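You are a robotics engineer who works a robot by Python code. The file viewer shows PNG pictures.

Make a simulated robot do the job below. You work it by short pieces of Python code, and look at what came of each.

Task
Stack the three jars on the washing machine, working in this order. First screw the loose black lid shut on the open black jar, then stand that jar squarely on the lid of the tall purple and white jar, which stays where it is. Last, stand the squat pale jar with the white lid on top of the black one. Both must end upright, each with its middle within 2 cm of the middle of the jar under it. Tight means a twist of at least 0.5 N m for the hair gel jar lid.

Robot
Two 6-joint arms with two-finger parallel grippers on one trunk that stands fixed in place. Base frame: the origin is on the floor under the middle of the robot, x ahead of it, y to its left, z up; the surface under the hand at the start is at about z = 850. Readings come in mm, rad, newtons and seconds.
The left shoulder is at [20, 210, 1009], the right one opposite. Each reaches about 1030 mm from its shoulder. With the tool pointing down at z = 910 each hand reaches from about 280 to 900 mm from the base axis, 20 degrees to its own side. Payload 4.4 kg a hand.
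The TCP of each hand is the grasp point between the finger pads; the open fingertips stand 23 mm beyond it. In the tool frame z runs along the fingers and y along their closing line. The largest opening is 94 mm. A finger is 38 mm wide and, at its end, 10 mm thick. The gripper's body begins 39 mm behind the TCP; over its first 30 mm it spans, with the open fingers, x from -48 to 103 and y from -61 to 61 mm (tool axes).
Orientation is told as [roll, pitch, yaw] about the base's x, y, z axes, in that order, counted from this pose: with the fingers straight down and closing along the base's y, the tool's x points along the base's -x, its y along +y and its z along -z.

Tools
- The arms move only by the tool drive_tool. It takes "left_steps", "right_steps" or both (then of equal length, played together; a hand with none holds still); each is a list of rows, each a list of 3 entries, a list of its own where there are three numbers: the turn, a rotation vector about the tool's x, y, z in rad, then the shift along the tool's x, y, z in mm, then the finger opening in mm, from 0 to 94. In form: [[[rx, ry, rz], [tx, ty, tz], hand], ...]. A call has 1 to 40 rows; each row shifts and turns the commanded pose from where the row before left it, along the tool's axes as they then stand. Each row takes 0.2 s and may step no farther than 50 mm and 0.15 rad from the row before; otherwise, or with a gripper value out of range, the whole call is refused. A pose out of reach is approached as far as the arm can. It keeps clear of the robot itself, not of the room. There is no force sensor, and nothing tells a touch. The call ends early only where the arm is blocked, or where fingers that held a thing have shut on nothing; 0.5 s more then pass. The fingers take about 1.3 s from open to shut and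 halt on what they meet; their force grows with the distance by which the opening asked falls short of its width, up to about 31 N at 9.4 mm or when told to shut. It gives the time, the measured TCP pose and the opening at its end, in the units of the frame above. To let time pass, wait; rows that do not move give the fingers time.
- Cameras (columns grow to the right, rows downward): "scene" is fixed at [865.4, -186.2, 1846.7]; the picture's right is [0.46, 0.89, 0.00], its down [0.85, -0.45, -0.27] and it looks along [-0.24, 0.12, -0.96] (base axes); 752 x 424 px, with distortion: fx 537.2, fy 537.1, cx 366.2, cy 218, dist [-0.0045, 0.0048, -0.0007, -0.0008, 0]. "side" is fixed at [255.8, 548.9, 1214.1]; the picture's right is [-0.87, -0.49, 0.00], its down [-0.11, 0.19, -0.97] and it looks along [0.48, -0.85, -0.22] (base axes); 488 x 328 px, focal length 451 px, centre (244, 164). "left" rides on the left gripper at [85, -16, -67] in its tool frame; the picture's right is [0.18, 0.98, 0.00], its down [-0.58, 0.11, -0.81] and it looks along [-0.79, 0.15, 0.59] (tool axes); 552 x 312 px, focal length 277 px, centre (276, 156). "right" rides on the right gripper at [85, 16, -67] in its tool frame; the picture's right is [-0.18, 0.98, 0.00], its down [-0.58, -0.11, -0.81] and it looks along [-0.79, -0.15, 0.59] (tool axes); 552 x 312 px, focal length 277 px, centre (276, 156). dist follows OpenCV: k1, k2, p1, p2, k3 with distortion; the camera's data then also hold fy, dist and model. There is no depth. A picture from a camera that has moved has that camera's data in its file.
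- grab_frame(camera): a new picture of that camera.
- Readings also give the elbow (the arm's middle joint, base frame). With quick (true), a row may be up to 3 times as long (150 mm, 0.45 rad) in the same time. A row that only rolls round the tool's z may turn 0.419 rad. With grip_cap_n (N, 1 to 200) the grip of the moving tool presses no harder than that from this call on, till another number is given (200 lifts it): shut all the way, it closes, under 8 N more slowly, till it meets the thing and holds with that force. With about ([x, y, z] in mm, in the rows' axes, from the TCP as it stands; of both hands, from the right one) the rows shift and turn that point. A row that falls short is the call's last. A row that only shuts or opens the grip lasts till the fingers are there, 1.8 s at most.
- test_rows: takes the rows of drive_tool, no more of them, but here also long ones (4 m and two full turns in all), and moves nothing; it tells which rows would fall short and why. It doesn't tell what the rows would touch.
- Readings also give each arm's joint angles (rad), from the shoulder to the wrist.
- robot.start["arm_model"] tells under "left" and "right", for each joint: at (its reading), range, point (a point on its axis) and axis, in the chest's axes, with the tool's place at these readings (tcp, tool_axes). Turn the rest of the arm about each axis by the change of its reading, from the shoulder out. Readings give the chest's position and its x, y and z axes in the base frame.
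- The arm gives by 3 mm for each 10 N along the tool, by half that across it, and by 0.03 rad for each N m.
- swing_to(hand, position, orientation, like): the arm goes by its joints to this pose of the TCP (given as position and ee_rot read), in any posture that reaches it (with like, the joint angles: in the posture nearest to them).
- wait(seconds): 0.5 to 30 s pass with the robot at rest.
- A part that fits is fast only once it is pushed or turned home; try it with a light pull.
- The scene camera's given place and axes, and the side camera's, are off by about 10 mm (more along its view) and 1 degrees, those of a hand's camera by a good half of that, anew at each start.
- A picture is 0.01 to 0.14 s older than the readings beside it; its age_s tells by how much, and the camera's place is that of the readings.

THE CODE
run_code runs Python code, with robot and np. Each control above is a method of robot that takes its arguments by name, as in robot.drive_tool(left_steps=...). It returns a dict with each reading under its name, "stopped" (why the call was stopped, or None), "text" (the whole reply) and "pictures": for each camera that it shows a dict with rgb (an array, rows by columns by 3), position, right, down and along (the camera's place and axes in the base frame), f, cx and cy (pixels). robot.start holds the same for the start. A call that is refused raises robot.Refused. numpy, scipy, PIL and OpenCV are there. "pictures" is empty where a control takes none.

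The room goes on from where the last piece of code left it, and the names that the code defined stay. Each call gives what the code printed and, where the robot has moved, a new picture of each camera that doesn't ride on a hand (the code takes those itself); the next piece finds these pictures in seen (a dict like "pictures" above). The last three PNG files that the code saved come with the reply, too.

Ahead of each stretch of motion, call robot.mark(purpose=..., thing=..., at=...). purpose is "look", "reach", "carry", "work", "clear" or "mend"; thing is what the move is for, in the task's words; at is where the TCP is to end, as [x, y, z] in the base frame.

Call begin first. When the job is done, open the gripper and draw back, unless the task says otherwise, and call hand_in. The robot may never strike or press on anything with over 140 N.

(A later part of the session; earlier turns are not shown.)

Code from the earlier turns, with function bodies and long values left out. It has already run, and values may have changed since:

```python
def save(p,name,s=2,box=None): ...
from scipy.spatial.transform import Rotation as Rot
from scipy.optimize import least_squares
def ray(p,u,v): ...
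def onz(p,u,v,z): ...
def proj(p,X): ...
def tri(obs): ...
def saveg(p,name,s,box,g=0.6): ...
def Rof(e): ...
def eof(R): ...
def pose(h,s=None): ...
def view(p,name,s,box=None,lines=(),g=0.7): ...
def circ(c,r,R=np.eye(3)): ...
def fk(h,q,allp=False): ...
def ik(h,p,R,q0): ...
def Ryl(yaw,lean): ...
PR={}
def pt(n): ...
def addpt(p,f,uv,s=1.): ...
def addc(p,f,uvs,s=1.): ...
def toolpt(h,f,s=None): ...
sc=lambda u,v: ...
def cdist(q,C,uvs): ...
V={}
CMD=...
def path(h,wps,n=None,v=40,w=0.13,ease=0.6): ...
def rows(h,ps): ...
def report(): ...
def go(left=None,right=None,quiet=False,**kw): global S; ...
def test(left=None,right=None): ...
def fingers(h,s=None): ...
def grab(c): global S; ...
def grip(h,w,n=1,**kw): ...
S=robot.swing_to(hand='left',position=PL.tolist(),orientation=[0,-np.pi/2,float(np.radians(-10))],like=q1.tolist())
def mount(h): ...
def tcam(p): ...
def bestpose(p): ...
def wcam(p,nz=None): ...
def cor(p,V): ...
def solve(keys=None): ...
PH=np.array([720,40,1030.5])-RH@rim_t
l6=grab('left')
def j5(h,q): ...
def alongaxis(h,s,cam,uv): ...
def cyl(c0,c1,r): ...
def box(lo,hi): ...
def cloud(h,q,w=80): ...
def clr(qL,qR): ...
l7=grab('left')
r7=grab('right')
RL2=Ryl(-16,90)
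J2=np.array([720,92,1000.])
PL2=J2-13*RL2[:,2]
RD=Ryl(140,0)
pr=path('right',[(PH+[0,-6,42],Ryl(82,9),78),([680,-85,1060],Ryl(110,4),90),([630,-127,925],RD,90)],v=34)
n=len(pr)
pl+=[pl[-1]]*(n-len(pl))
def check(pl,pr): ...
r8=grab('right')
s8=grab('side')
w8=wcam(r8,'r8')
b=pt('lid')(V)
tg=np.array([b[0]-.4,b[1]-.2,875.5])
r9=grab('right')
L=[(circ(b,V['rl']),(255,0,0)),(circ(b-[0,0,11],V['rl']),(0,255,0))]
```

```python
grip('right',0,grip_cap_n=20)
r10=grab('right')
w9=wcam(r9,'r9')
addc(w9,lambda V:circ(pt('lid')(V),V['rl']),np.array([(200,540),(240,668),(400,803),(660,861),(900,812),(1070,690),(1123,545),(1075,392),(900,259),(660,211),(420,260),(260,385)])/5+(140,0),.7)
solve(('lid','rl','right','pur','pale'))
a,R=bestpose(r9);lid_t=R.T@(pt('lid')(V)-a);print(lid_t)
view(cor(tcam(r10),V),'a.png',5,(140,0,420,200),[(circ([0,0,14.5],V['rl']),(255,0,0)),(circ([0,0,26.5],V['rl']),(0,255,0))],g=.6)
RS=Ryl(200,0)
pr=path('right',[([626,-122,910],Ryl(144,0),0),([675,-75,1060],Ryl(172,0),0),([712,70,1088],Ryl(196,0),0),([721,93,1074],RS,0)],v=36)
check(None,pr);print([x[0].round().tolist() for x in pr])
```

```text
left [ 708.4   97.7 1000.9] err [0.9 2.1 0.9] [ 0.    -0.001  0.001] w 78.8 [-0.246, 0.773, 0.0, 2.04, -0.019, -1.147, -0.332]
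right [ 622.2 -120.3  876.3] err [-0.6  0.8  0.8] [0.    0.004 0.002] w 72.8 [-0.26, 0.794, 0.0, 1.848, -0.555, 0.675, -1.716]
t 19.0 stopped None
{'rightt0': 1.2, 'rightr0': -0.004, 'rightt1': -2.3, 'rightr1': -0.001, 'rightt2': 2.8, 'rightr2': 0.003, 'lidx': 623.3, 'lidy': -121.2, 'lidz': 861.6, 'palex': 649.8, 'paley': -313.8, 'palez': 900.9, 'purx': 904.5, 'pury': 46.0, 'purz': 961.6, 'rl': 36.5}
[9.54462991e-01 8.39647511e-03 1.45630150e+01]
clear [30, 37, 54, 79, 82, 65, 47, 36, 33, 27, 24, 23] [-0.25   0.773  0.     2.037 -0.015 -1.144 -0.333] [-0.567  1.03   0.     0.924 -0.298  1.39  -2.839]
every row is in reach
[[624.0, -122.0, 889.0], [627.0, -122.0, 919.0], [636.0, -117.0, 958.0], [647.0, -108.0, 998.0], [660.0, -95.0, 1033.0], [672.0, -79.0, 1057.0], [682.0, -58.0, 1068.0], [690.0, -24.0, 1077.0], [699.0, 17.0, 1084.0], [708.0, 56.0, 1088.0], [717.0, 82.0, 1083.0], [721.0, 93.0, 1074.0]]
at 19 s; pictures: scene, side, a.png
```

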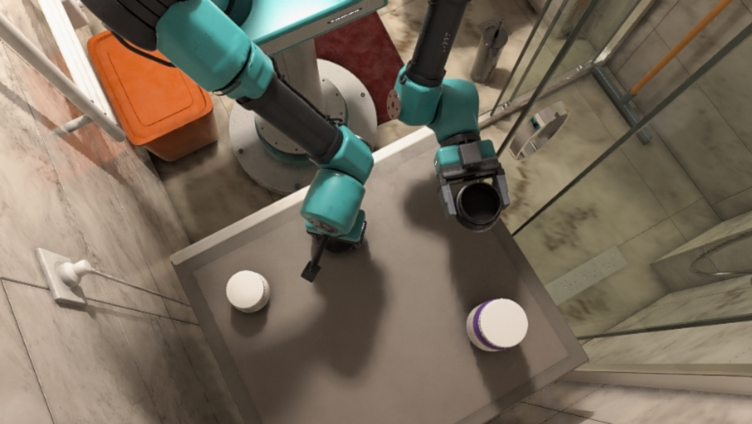

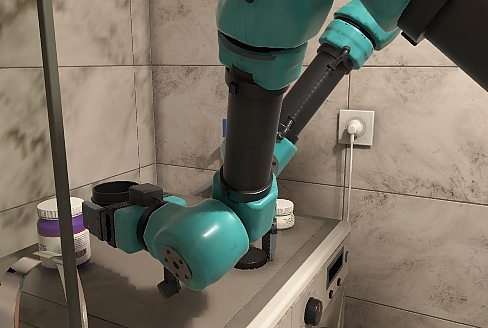

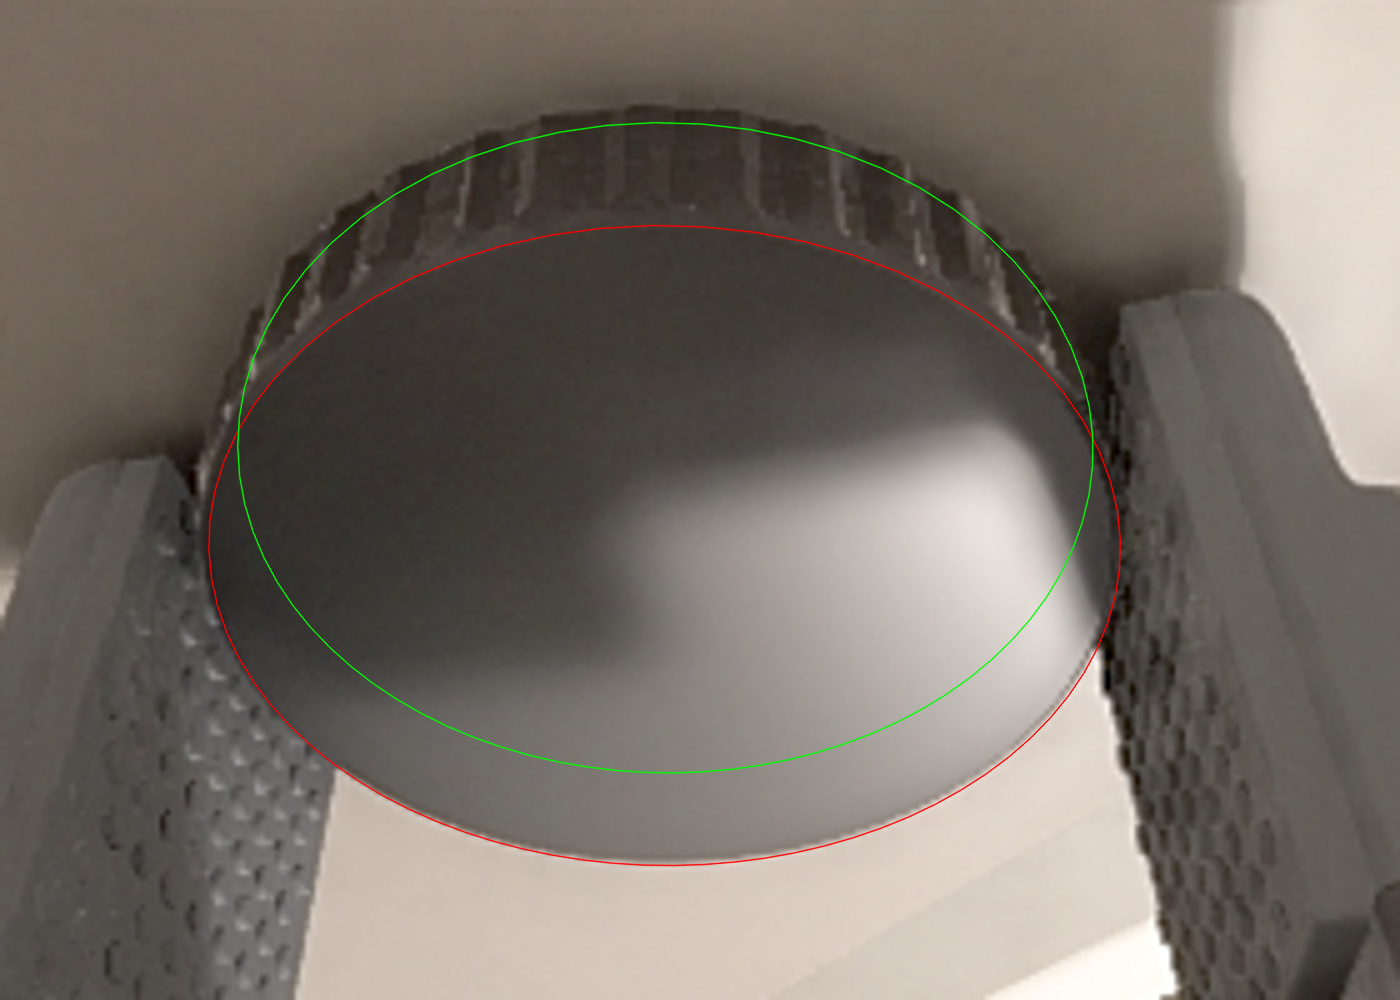

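```python
RS=Ryl(203,0);lid_t=np.array([.95,-.2,14.6])
tg=np.array([720.2,93.2,1068.])
pr=path('right',[([626,-122,910],Ryl(144,0),0),([675,-75,1060],Ryl(174,0),0),([712,72,1086],Ryl(199,0),0),(tg,RS,0)],v=34)
robot.mark(purpose='carry',thing='loose black lid',at=tg.tolist())
go(right=pr)
r11=grab('right');s11=grab('side');l11=grab('left')
jar_t=np.array([-32.0,0,13.3])
a,R=bestpose(l11);b=a+R@jar_t;a2,R2=bestpose(r11);c=a2+R2@lid_t;print(b,c)
L=[(circ(b,33.7),(255,0,0)),(circ(b-[0,0,14.5],36),(0,255,0)),(circ(c,36.5),(0,0,255)),(circ(c-[0,0,12.5],37),(0,255,255))]
view(cor(wcam(r11),V),'a.png',5,(140,0,420,200),L,g=.5)
view(cor(s11,V),'b.png',13,(70,150,170,230),L,g=.5)
view(cor(wcam(r11),V),'c.png',7,(170,0,380,120),[],g=.5)
```

```text
left [ 708.4   97.7 1000.9] err [0.9 2.1 0.9] [ 0.    -0.001  0.001] w 78.8 [-0.246, 0.773, 0.0, 2.04, -0.019, -1.147, -0.332]
right [ 719.8   93.8 1069.5] err [-0.4  0.6  1.5] [-0.001 -0.     0.002] w 72.8 [-0.569, 1.03, 0.0, 0.941, -0.3, 1.375, -2.885]
t 22.0 stopped None
[ 721.15371725   93.41228925 1032.94309353] [ 720.00402956   94.63426679 1055.39438177]
at 22 s; pictures: scene, side, a.png, b.png, c.png
```

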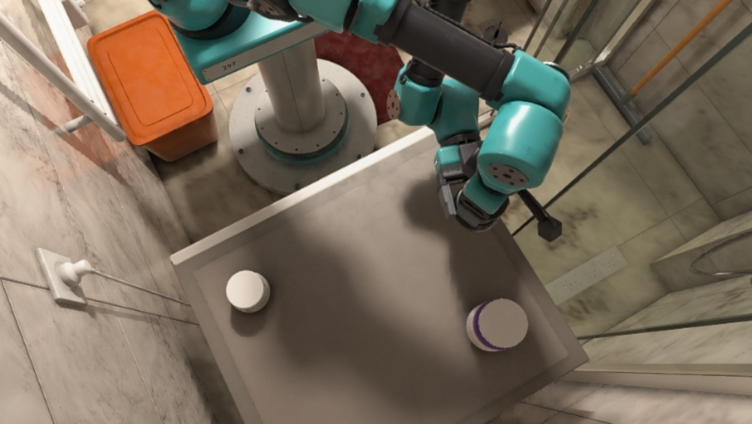

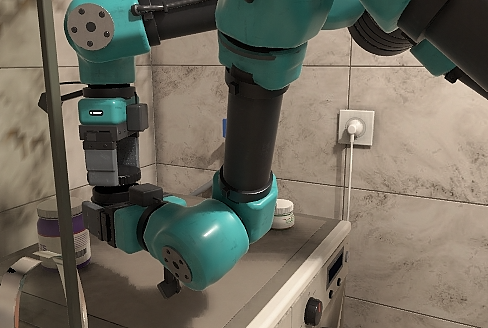

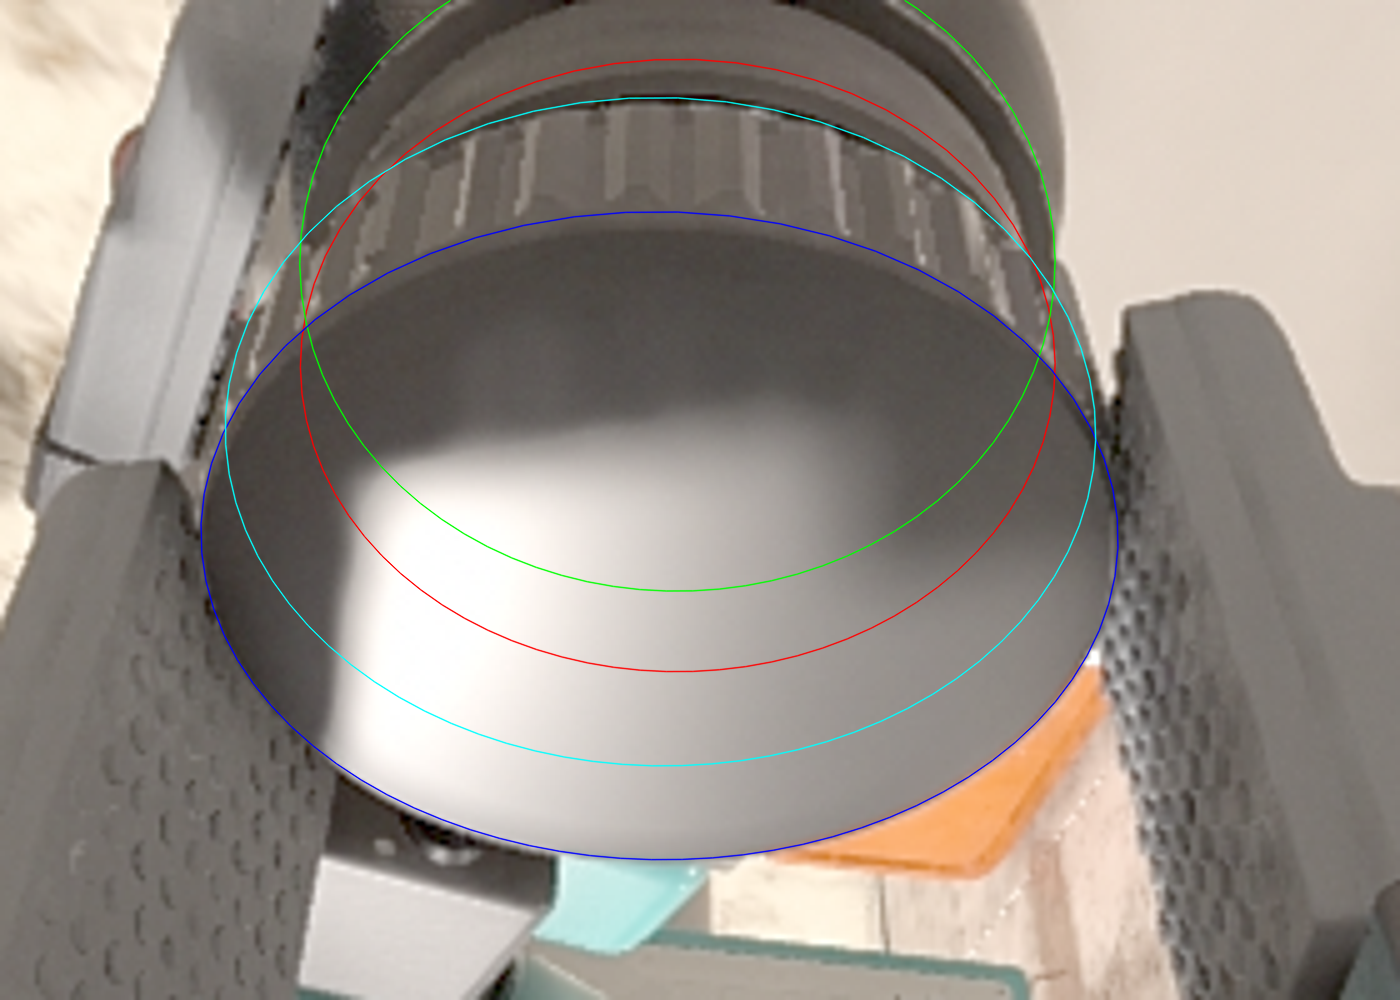

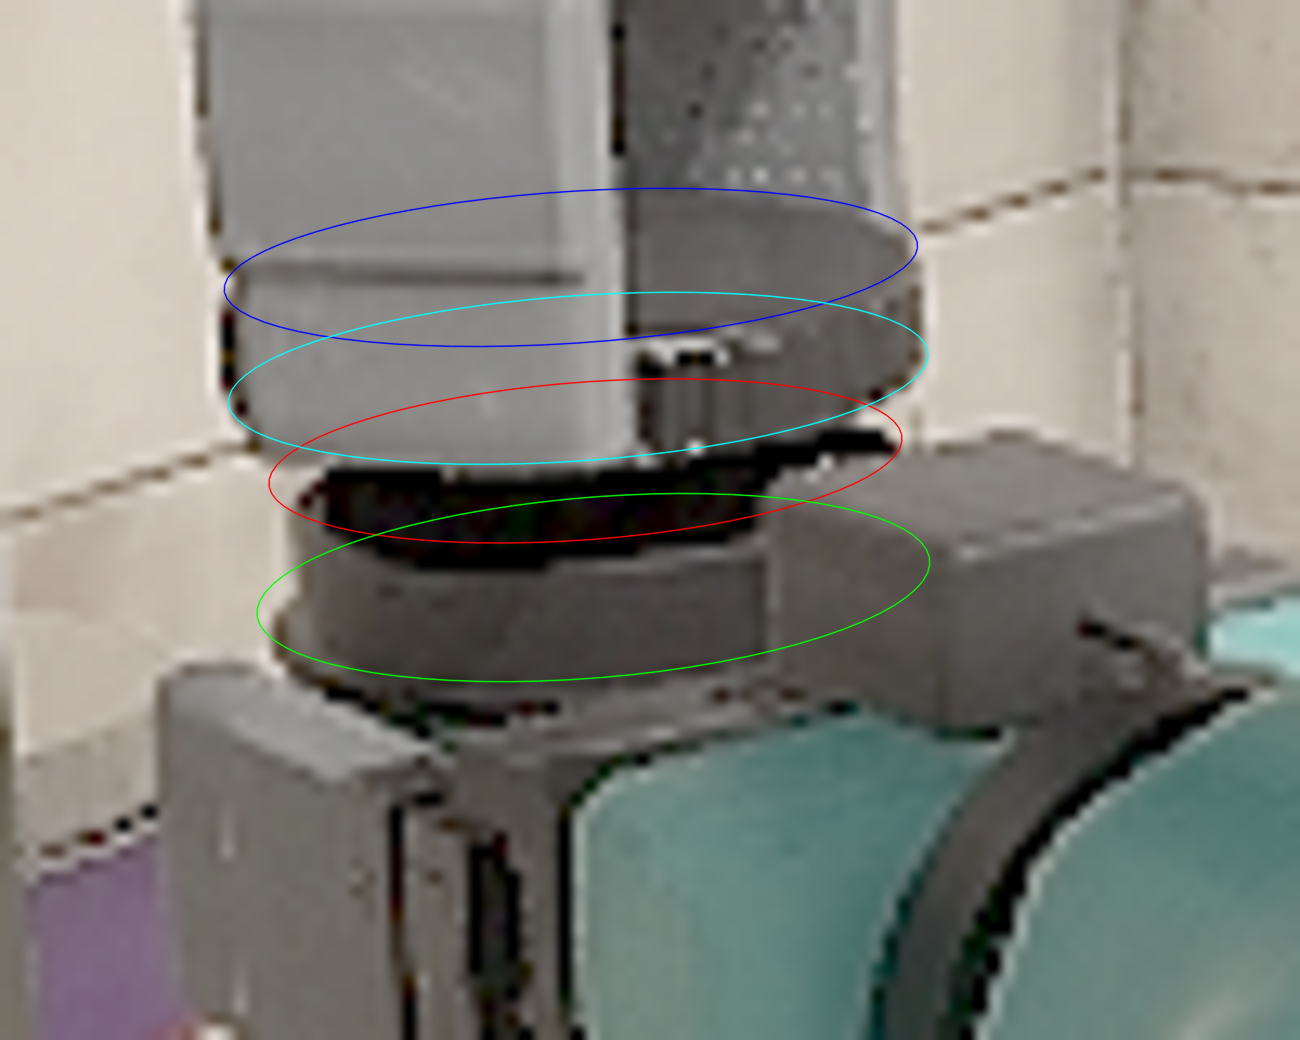

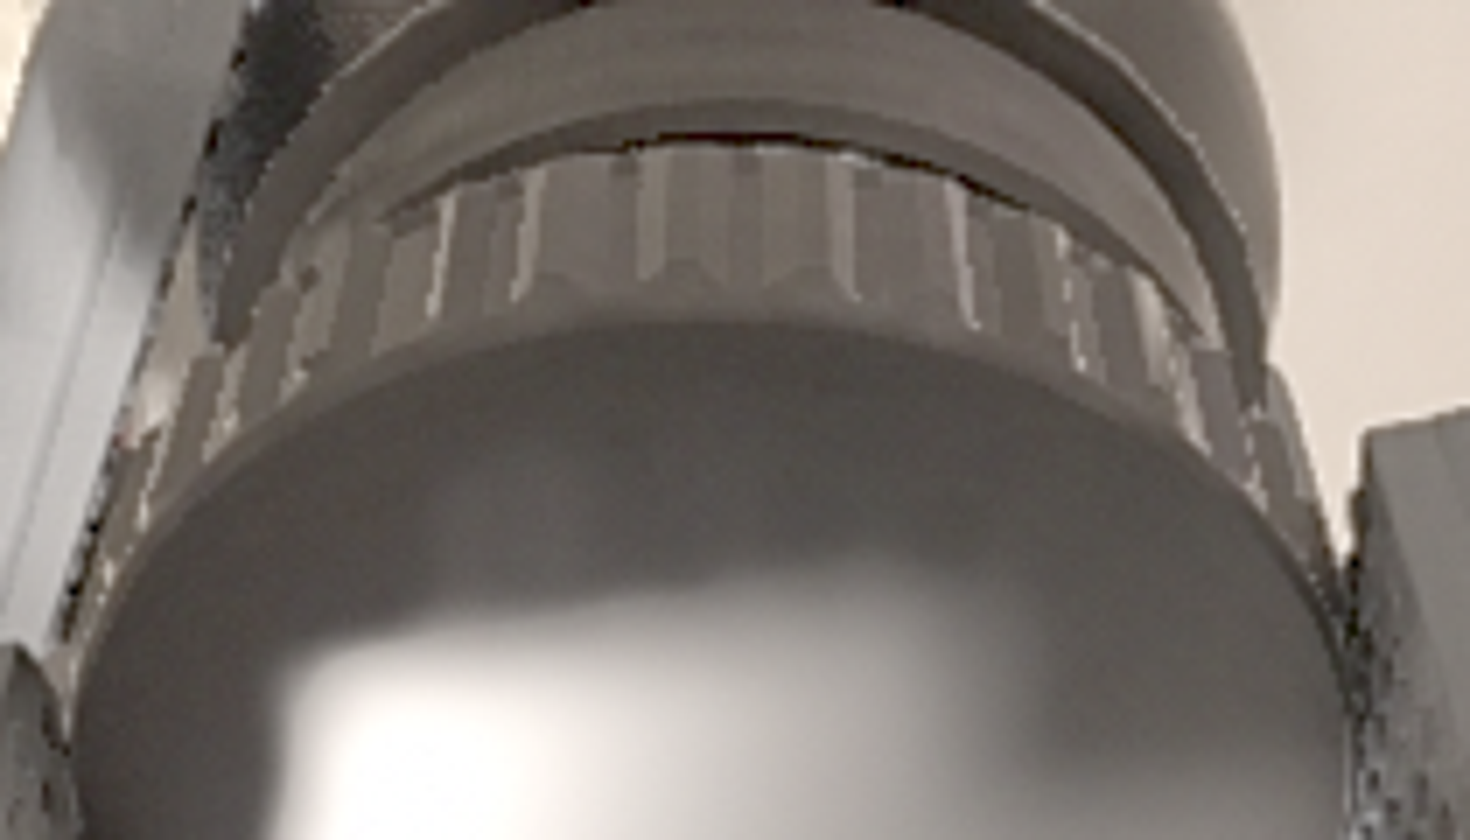

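```python
cr=cor(wcam(r11),V);cs=cor(s11,V)
e_r=np.array([(740,98),(620,110),(500,143),(880,113),(990,155),(1100,230),(1190,320)])/7+(170,0)
e_c=np.array([(430,5),(335,75),(262,200),(222,300),(1040,8),(1140,90),(1210,175),(1250,260)])/7+(170,0)
e_s=np.array([(291,500),(350,553),(480,572),(620,567),(740,548)])/13+(70,150)
e_l=np.array([(920,255),(700,348),(800,322),(750,197),(850,215)])/13+(70,150)
def f(x):
    bb=b+x[:3];d=x[3]*cs['right']+x[4]*cs['down']
    return np.r_[cdist(cr,circ(bb,33.5),e_r)/.7,cdist(cr,circ(bb-[0,0,14.5],36),e_c)/1.5,cdist(cs,circ(bb+d,33.2),e_s)/.5,cdist(cs,circ(c+d,36.5),e_l)/.5,x/1.5]
x=least_squares(f,np.zeros(5)).x;print(x.round(2),f(x).round(1));B=b+x[:3];print(B,B-c)
```

```text
[-1.4  -0.05 -1.52  0.44  1.38] [-0.1  0.2 -0.2 -0.5  0.2  1.3 -0.  -0.1 -0.6  0.7  0.1 -0.1 -0.  -0.7
 -1.2  0.1 -0.  -0.4 -0.3  0.1  0.1 -0.7  0.2 -0.8 -0.1 -0.9 -0.  -1.
  0.3  0.9]
[ 719.75160427   93.36447727 1031.42702685] [ -0.25242529  -1.26978952 -23.96735492]
at 22 s; pictures: none, as the robot has not moved
```

```python
tg=np.array([719.8,92.1,1047.5])
robot.mark(purpose='carry',thing='loose black lid',at=tg.tolist())
go(right=[[np.array([*tg[:2],z]),RS,0] for z in (1063,1057,1052,1049,1047.5)])
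def look(n=''):
    global rr,ss,ll
    rr=grab('right');ss=grab('side');ll=grab('left')
    a,R=bestpose(ll);b=a+R@jar_t;a2,R2=bestpose(rr);c=a2+R2@lid_t;print('rim',b.round(1),'lid',c.round(1),(c-b).round(1))
    L=[(circ(b-[0,0,14.5],36),(0,255,0)),(circ(c,36.5),(0,0,255)),(circ(c-[0,0,12.5],37),(0,255,255))]
    view(cor(tcam(rr),V),'a.png',4,(120,0,440,200),[(circ(lid_t,36.5),(0,0,255))],g=.5)
    view(cor(ss,V),'b.png',11,(70,150,170,240),L if n else [],g=.5)
    view(cor(tcam(ll),V),'c.png',3,(60,0,480,260),[(circ(jar_t+[48.5,0,0],32,Rot.from_rotvec([0,np.pi/2,0]).as_matrix()),(0,0,255))],g=.6)
jar_t=np.array([-31.2,0,12.5])
look()
```

```text
left [709.2  96.5 998.9] err [ 1.7  0.9 -1.1] [ 0.001  0.    -0.001] w 78.8 [-0.246, 0.775, 0.0, 2.039, -0.019, -1.145, -0.333]
right [ 719.3   92.6 1049.1] err [-0.5  0.5  1.6] [-0.001  0.002  0.002] w 72.8 [-0.56, 1.03, 0.0, 0.988, -0.302, 1.33, -2.878]
t 23.3 stopped None
rim [ 721.2   93.  1030.7] lid [ 719.9   92.6 1035.3] [-1.2 -0.5  4.6]
at 23 s; pictures: scene, side, a.png, b.png, c.png
```

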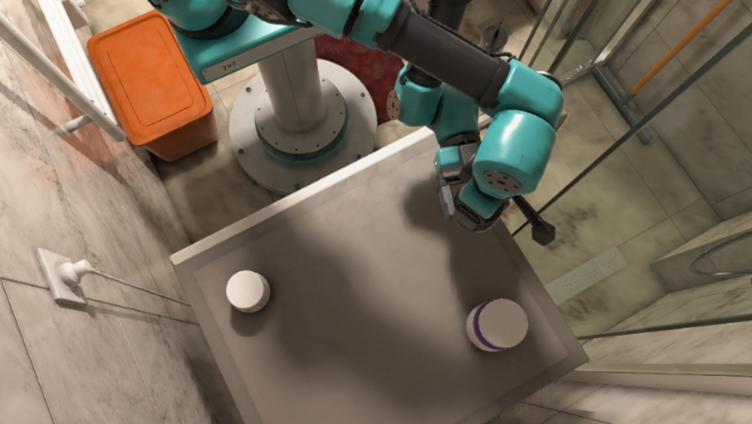

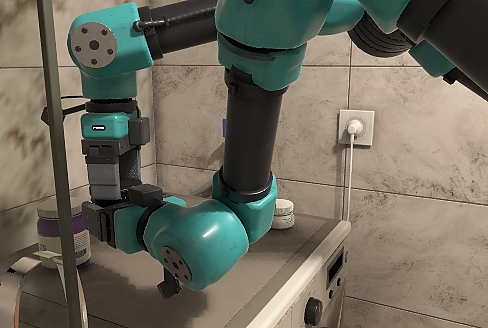

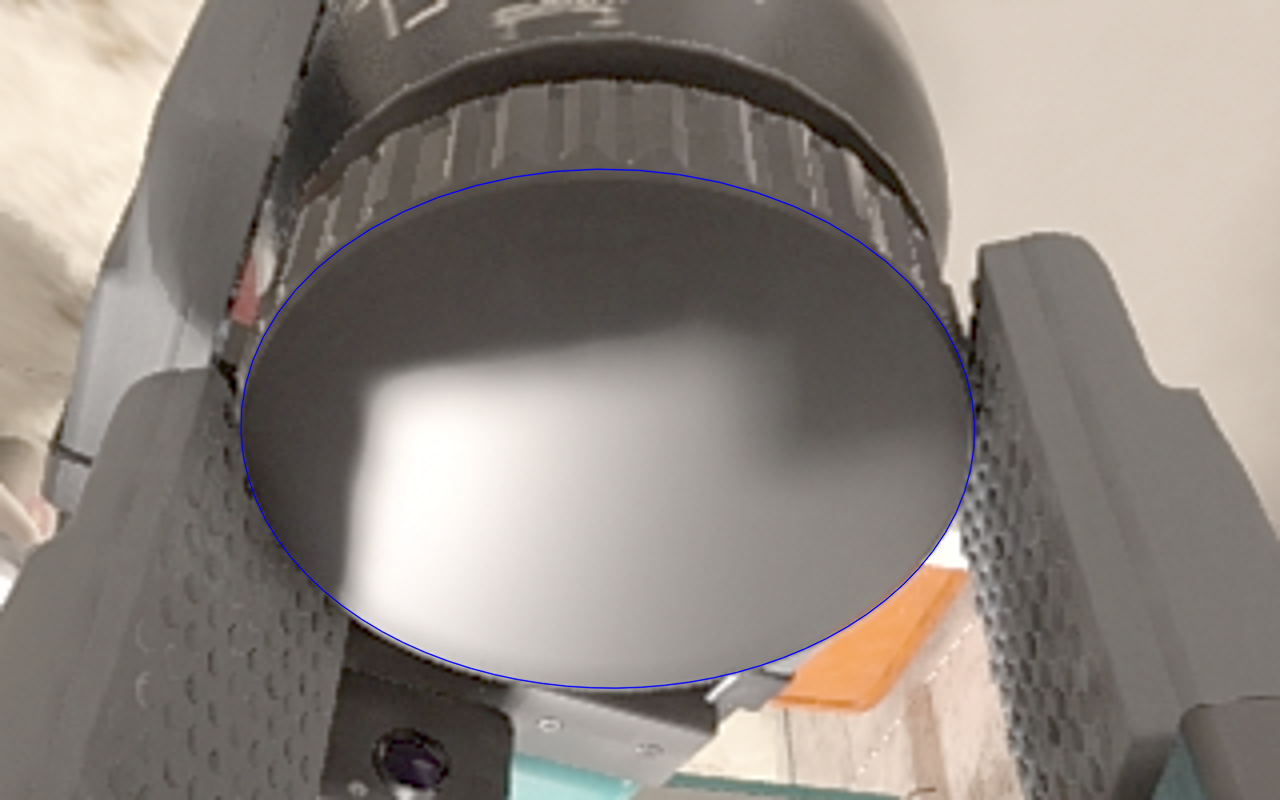

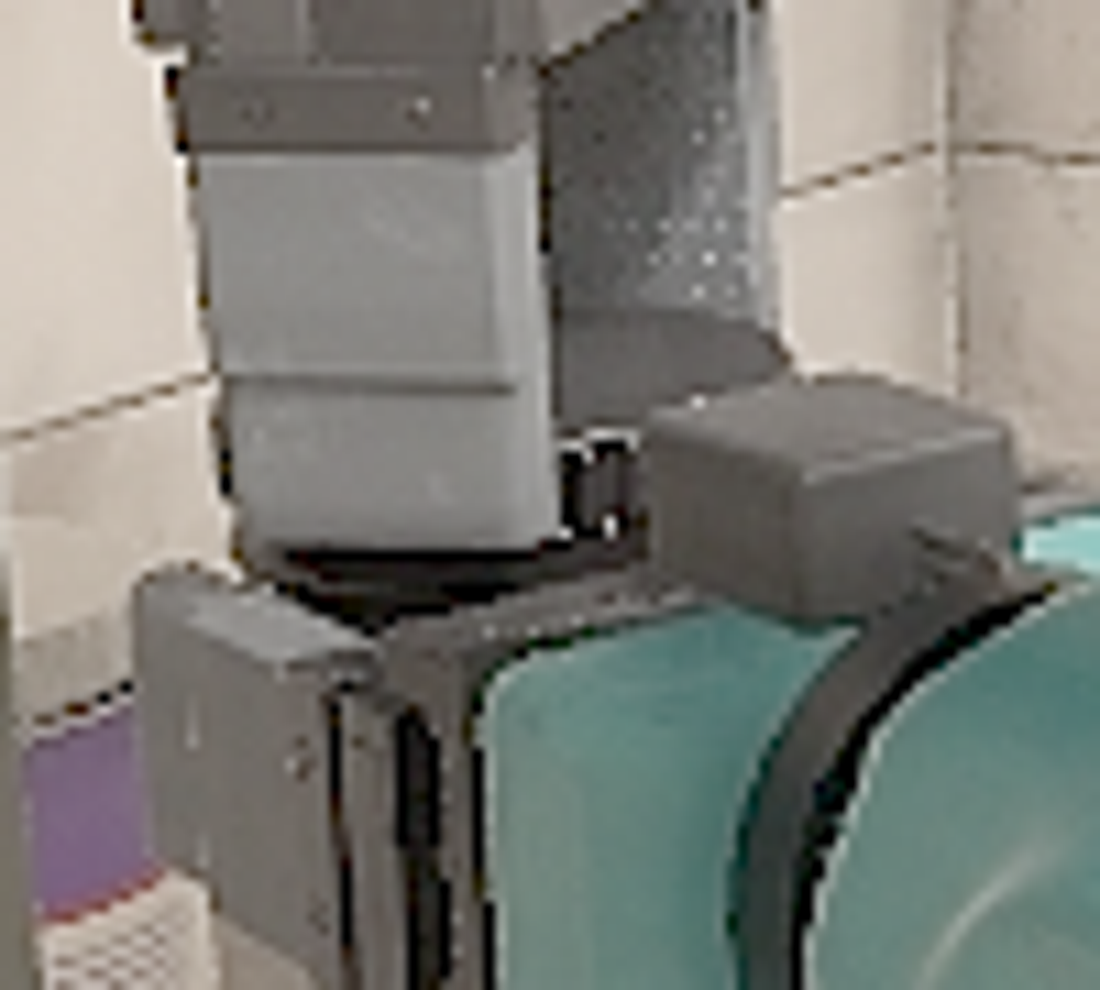

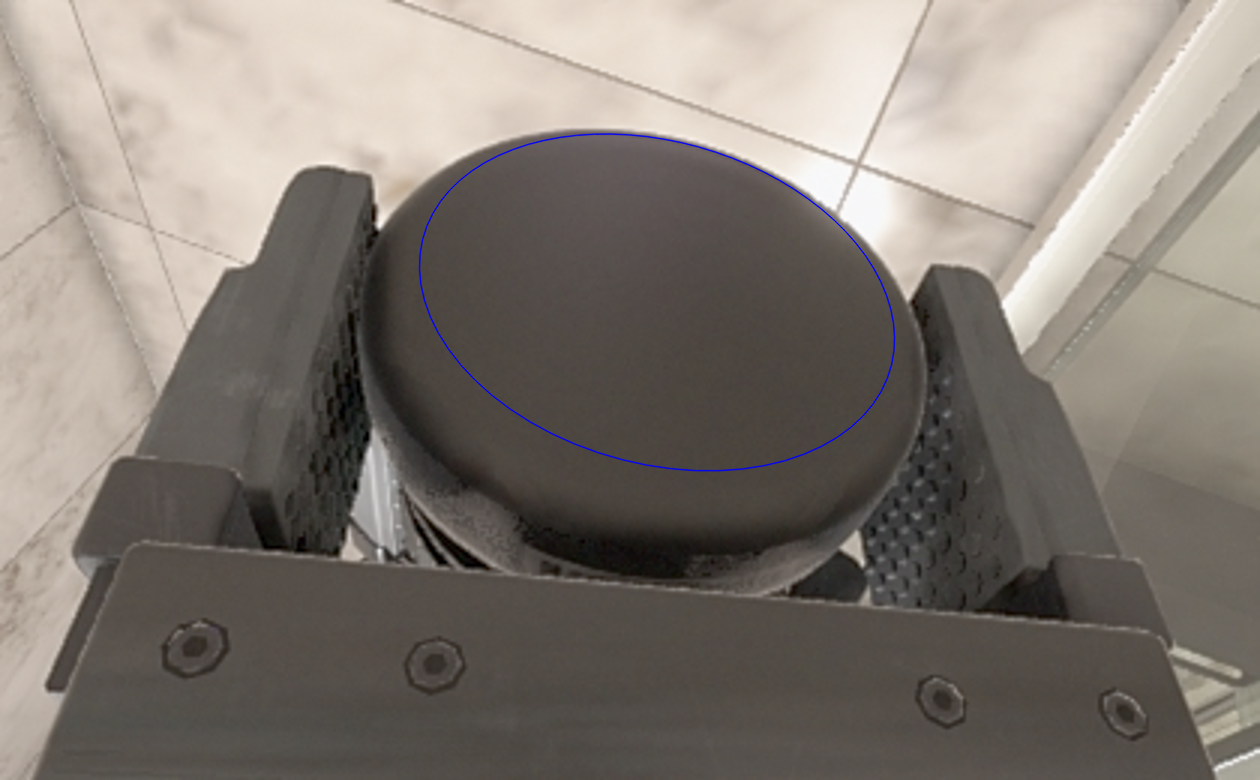

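```python
C0=CMD['right'][0]+RS@lid_t;TH=0.
def screwpose(th):
    R=Ryl(203-np.degrees(th),0);dz=1.5*min(1,th/.3)+2.8*th/(2*np.pi)
    return [C0-[0,0,dz]-R@lid_t,R,0]
def turn(to):
    global TH
    n=int(np.ceil((to-TH)/.149));go(right=[screwpose(t) for t in np.linspace(TH,to,n+1)[1:]]);TH=to
robot.mark(purpose='work',thing='loose black lid',at=screwpose(4.3)[0].round(1).tolist())
turn(4.3);look()
```

```text
left [707.8  96.7 999.5] err [ 0.3  1.1 -0.5] [ 0.     0.002 -0.009] w 78.8 [-0.243, 0.773, 0.0, 2.042, -0.03, -1.145, -0.326]
right [ 719.1   92.2 1047.1] err [-2.3  0.1  3. ] [ 0.002 -0.006  0.005] w 72.7 [-0.557, 1.031, 0.0, 0.993, -0.307, 1.316, 1.417]
t 29.5 stopped None
rim [ 720.4   92.9 1030.6] lid [ 719.5   92.6 1032.7] [-0.9 -0.3  2.1]
at 29 s; pictures: scene, side, a.png, b.png, c.png
```

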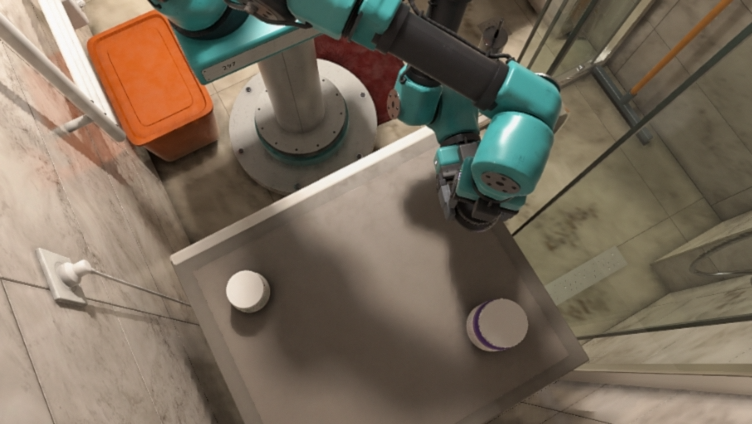

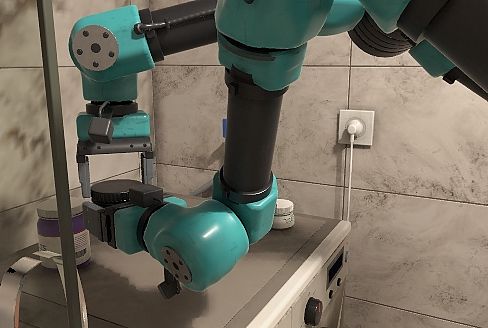

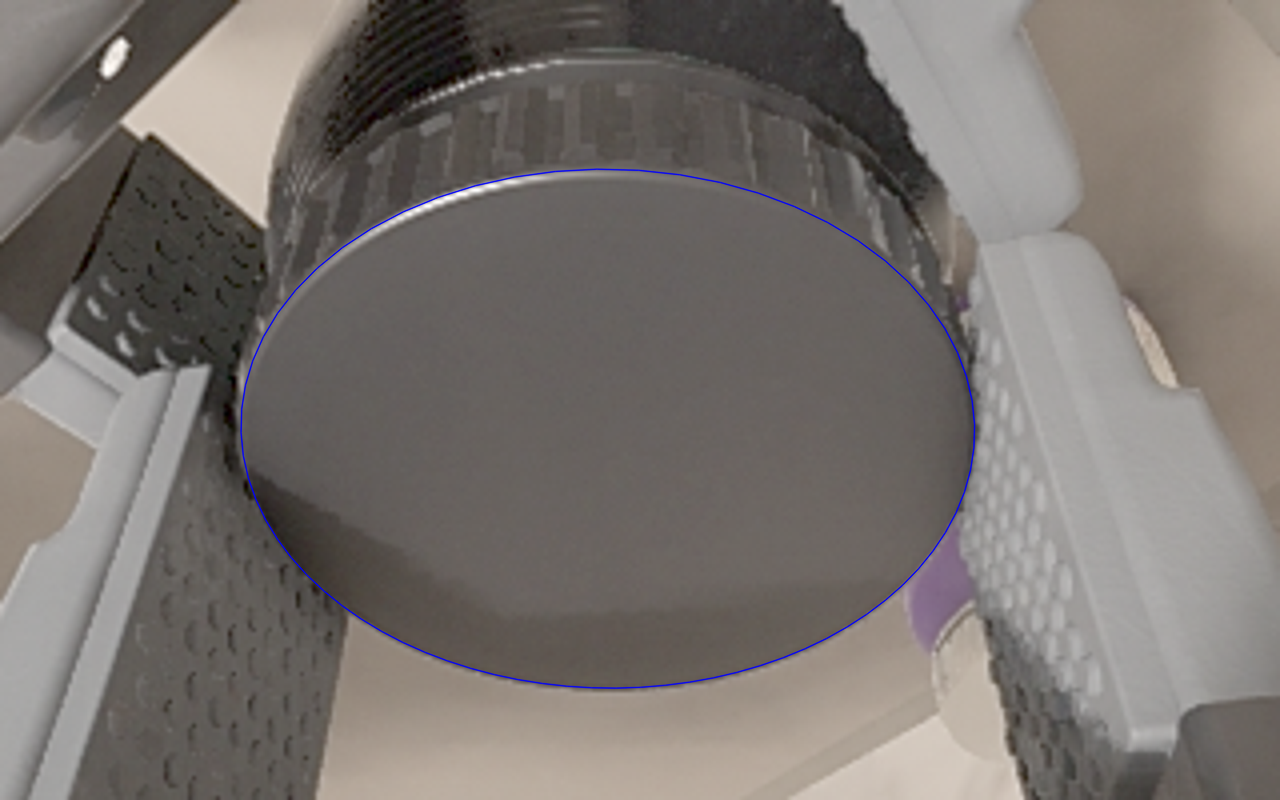

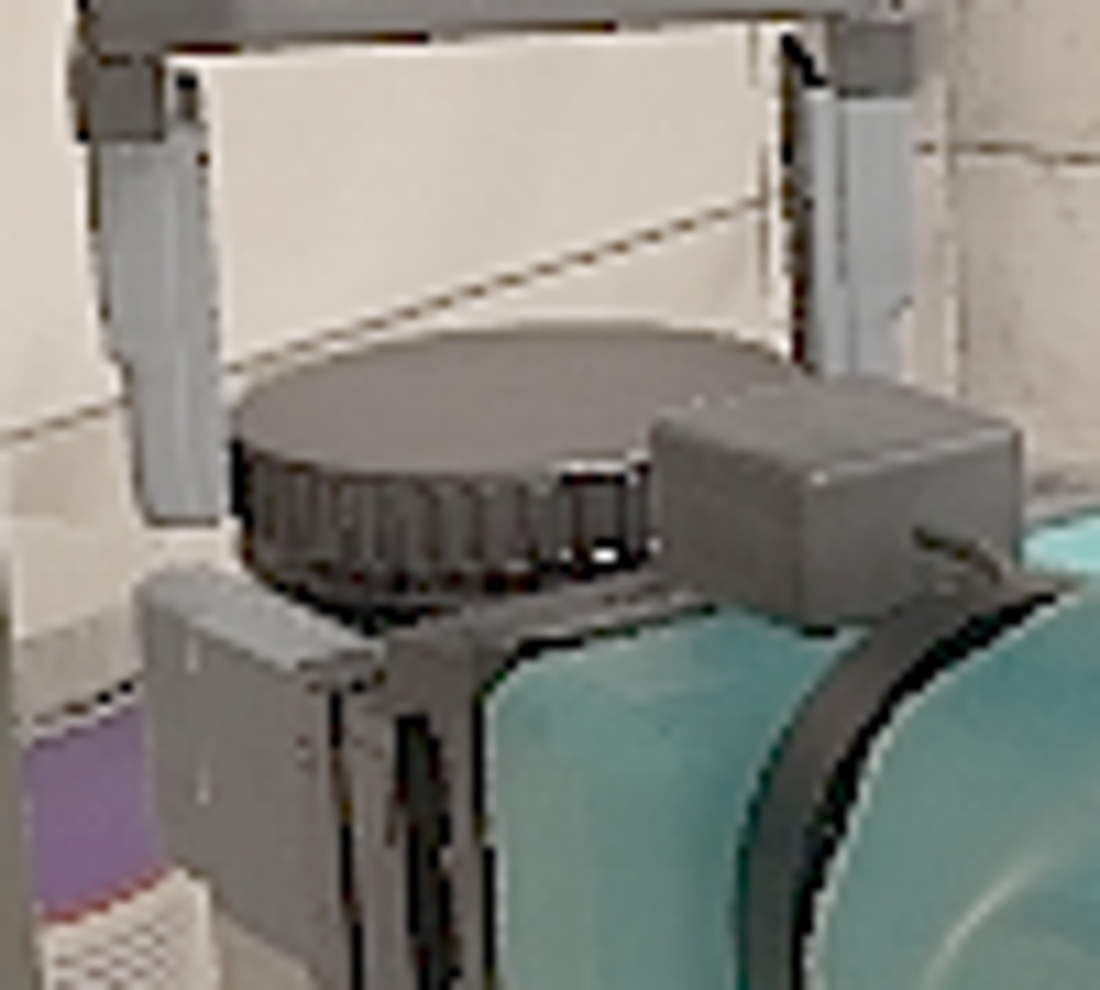

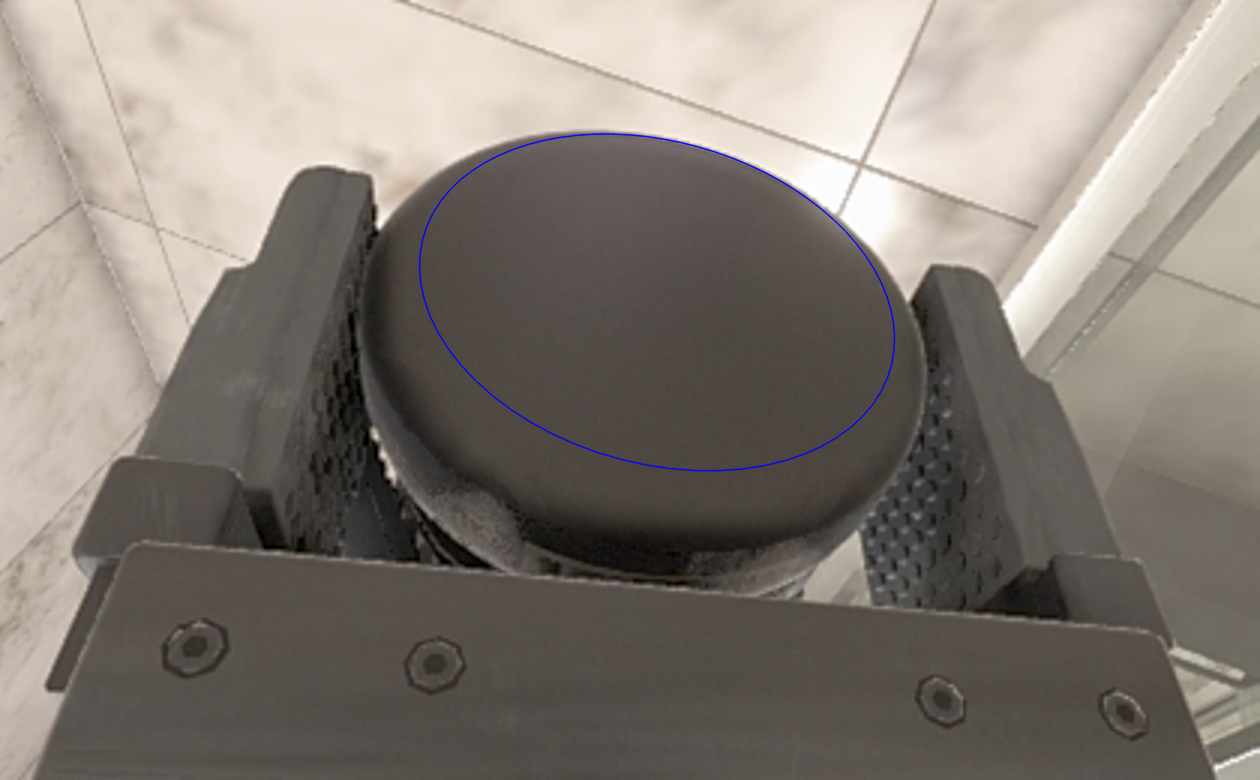

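```python
def twist(): return [Rot.from_matrix(pose(h)[1]@CMD[h][1].T).as_rotvec()[2] for h in ('left','right')]
r12,l12=rr,ll
while TH<5.1:
    turn(TH+.29);a,b=twist()
    if (b-a)/2>.024: break
print(TH);look()
```

```text
left [708.2  97.2 999.4] err [ 0.7  1.6 -0.6] [ 0.002  0.004 -0.023] w 78.8 [-0.237, 0.771, 0.0, 2.044, -0.051, -1.138, -0.319]
right [ 719.3   92.2 1046.7] err [-1.9  0.3  2.7] [-0.001 -0.005  0.024] w 72.8 [-0.557, 1.031, 0.0, 0.991, -0.307, 1.318, 1.686]
t 30.3 stopped None
left [708.   96.8 999.6] err [ 0.5  1.2 -0.4] [ 0.003  0.003 -0.027] w 78.8 [-0.236, 0.77, 0.0, 2.044, -0.058, -1.138, -0.318]
right [ 720.5   91.3 1045.3] err [-0.5 -0.5  1.5] [ 0.005 -0.002  0.029] w 72.3 [-0.557, 1.033, 0.0, 0.991, -0.302, 1.318, 1.97]
t 31.0 stopped None
4.88
rim [ 720.4   92.3 1030.7] lid [ 720.4   92.9 1031.3] [0.  0.6 0.6]
at 31 s; pictures: scene, side, a.png, b.png, c.png
```

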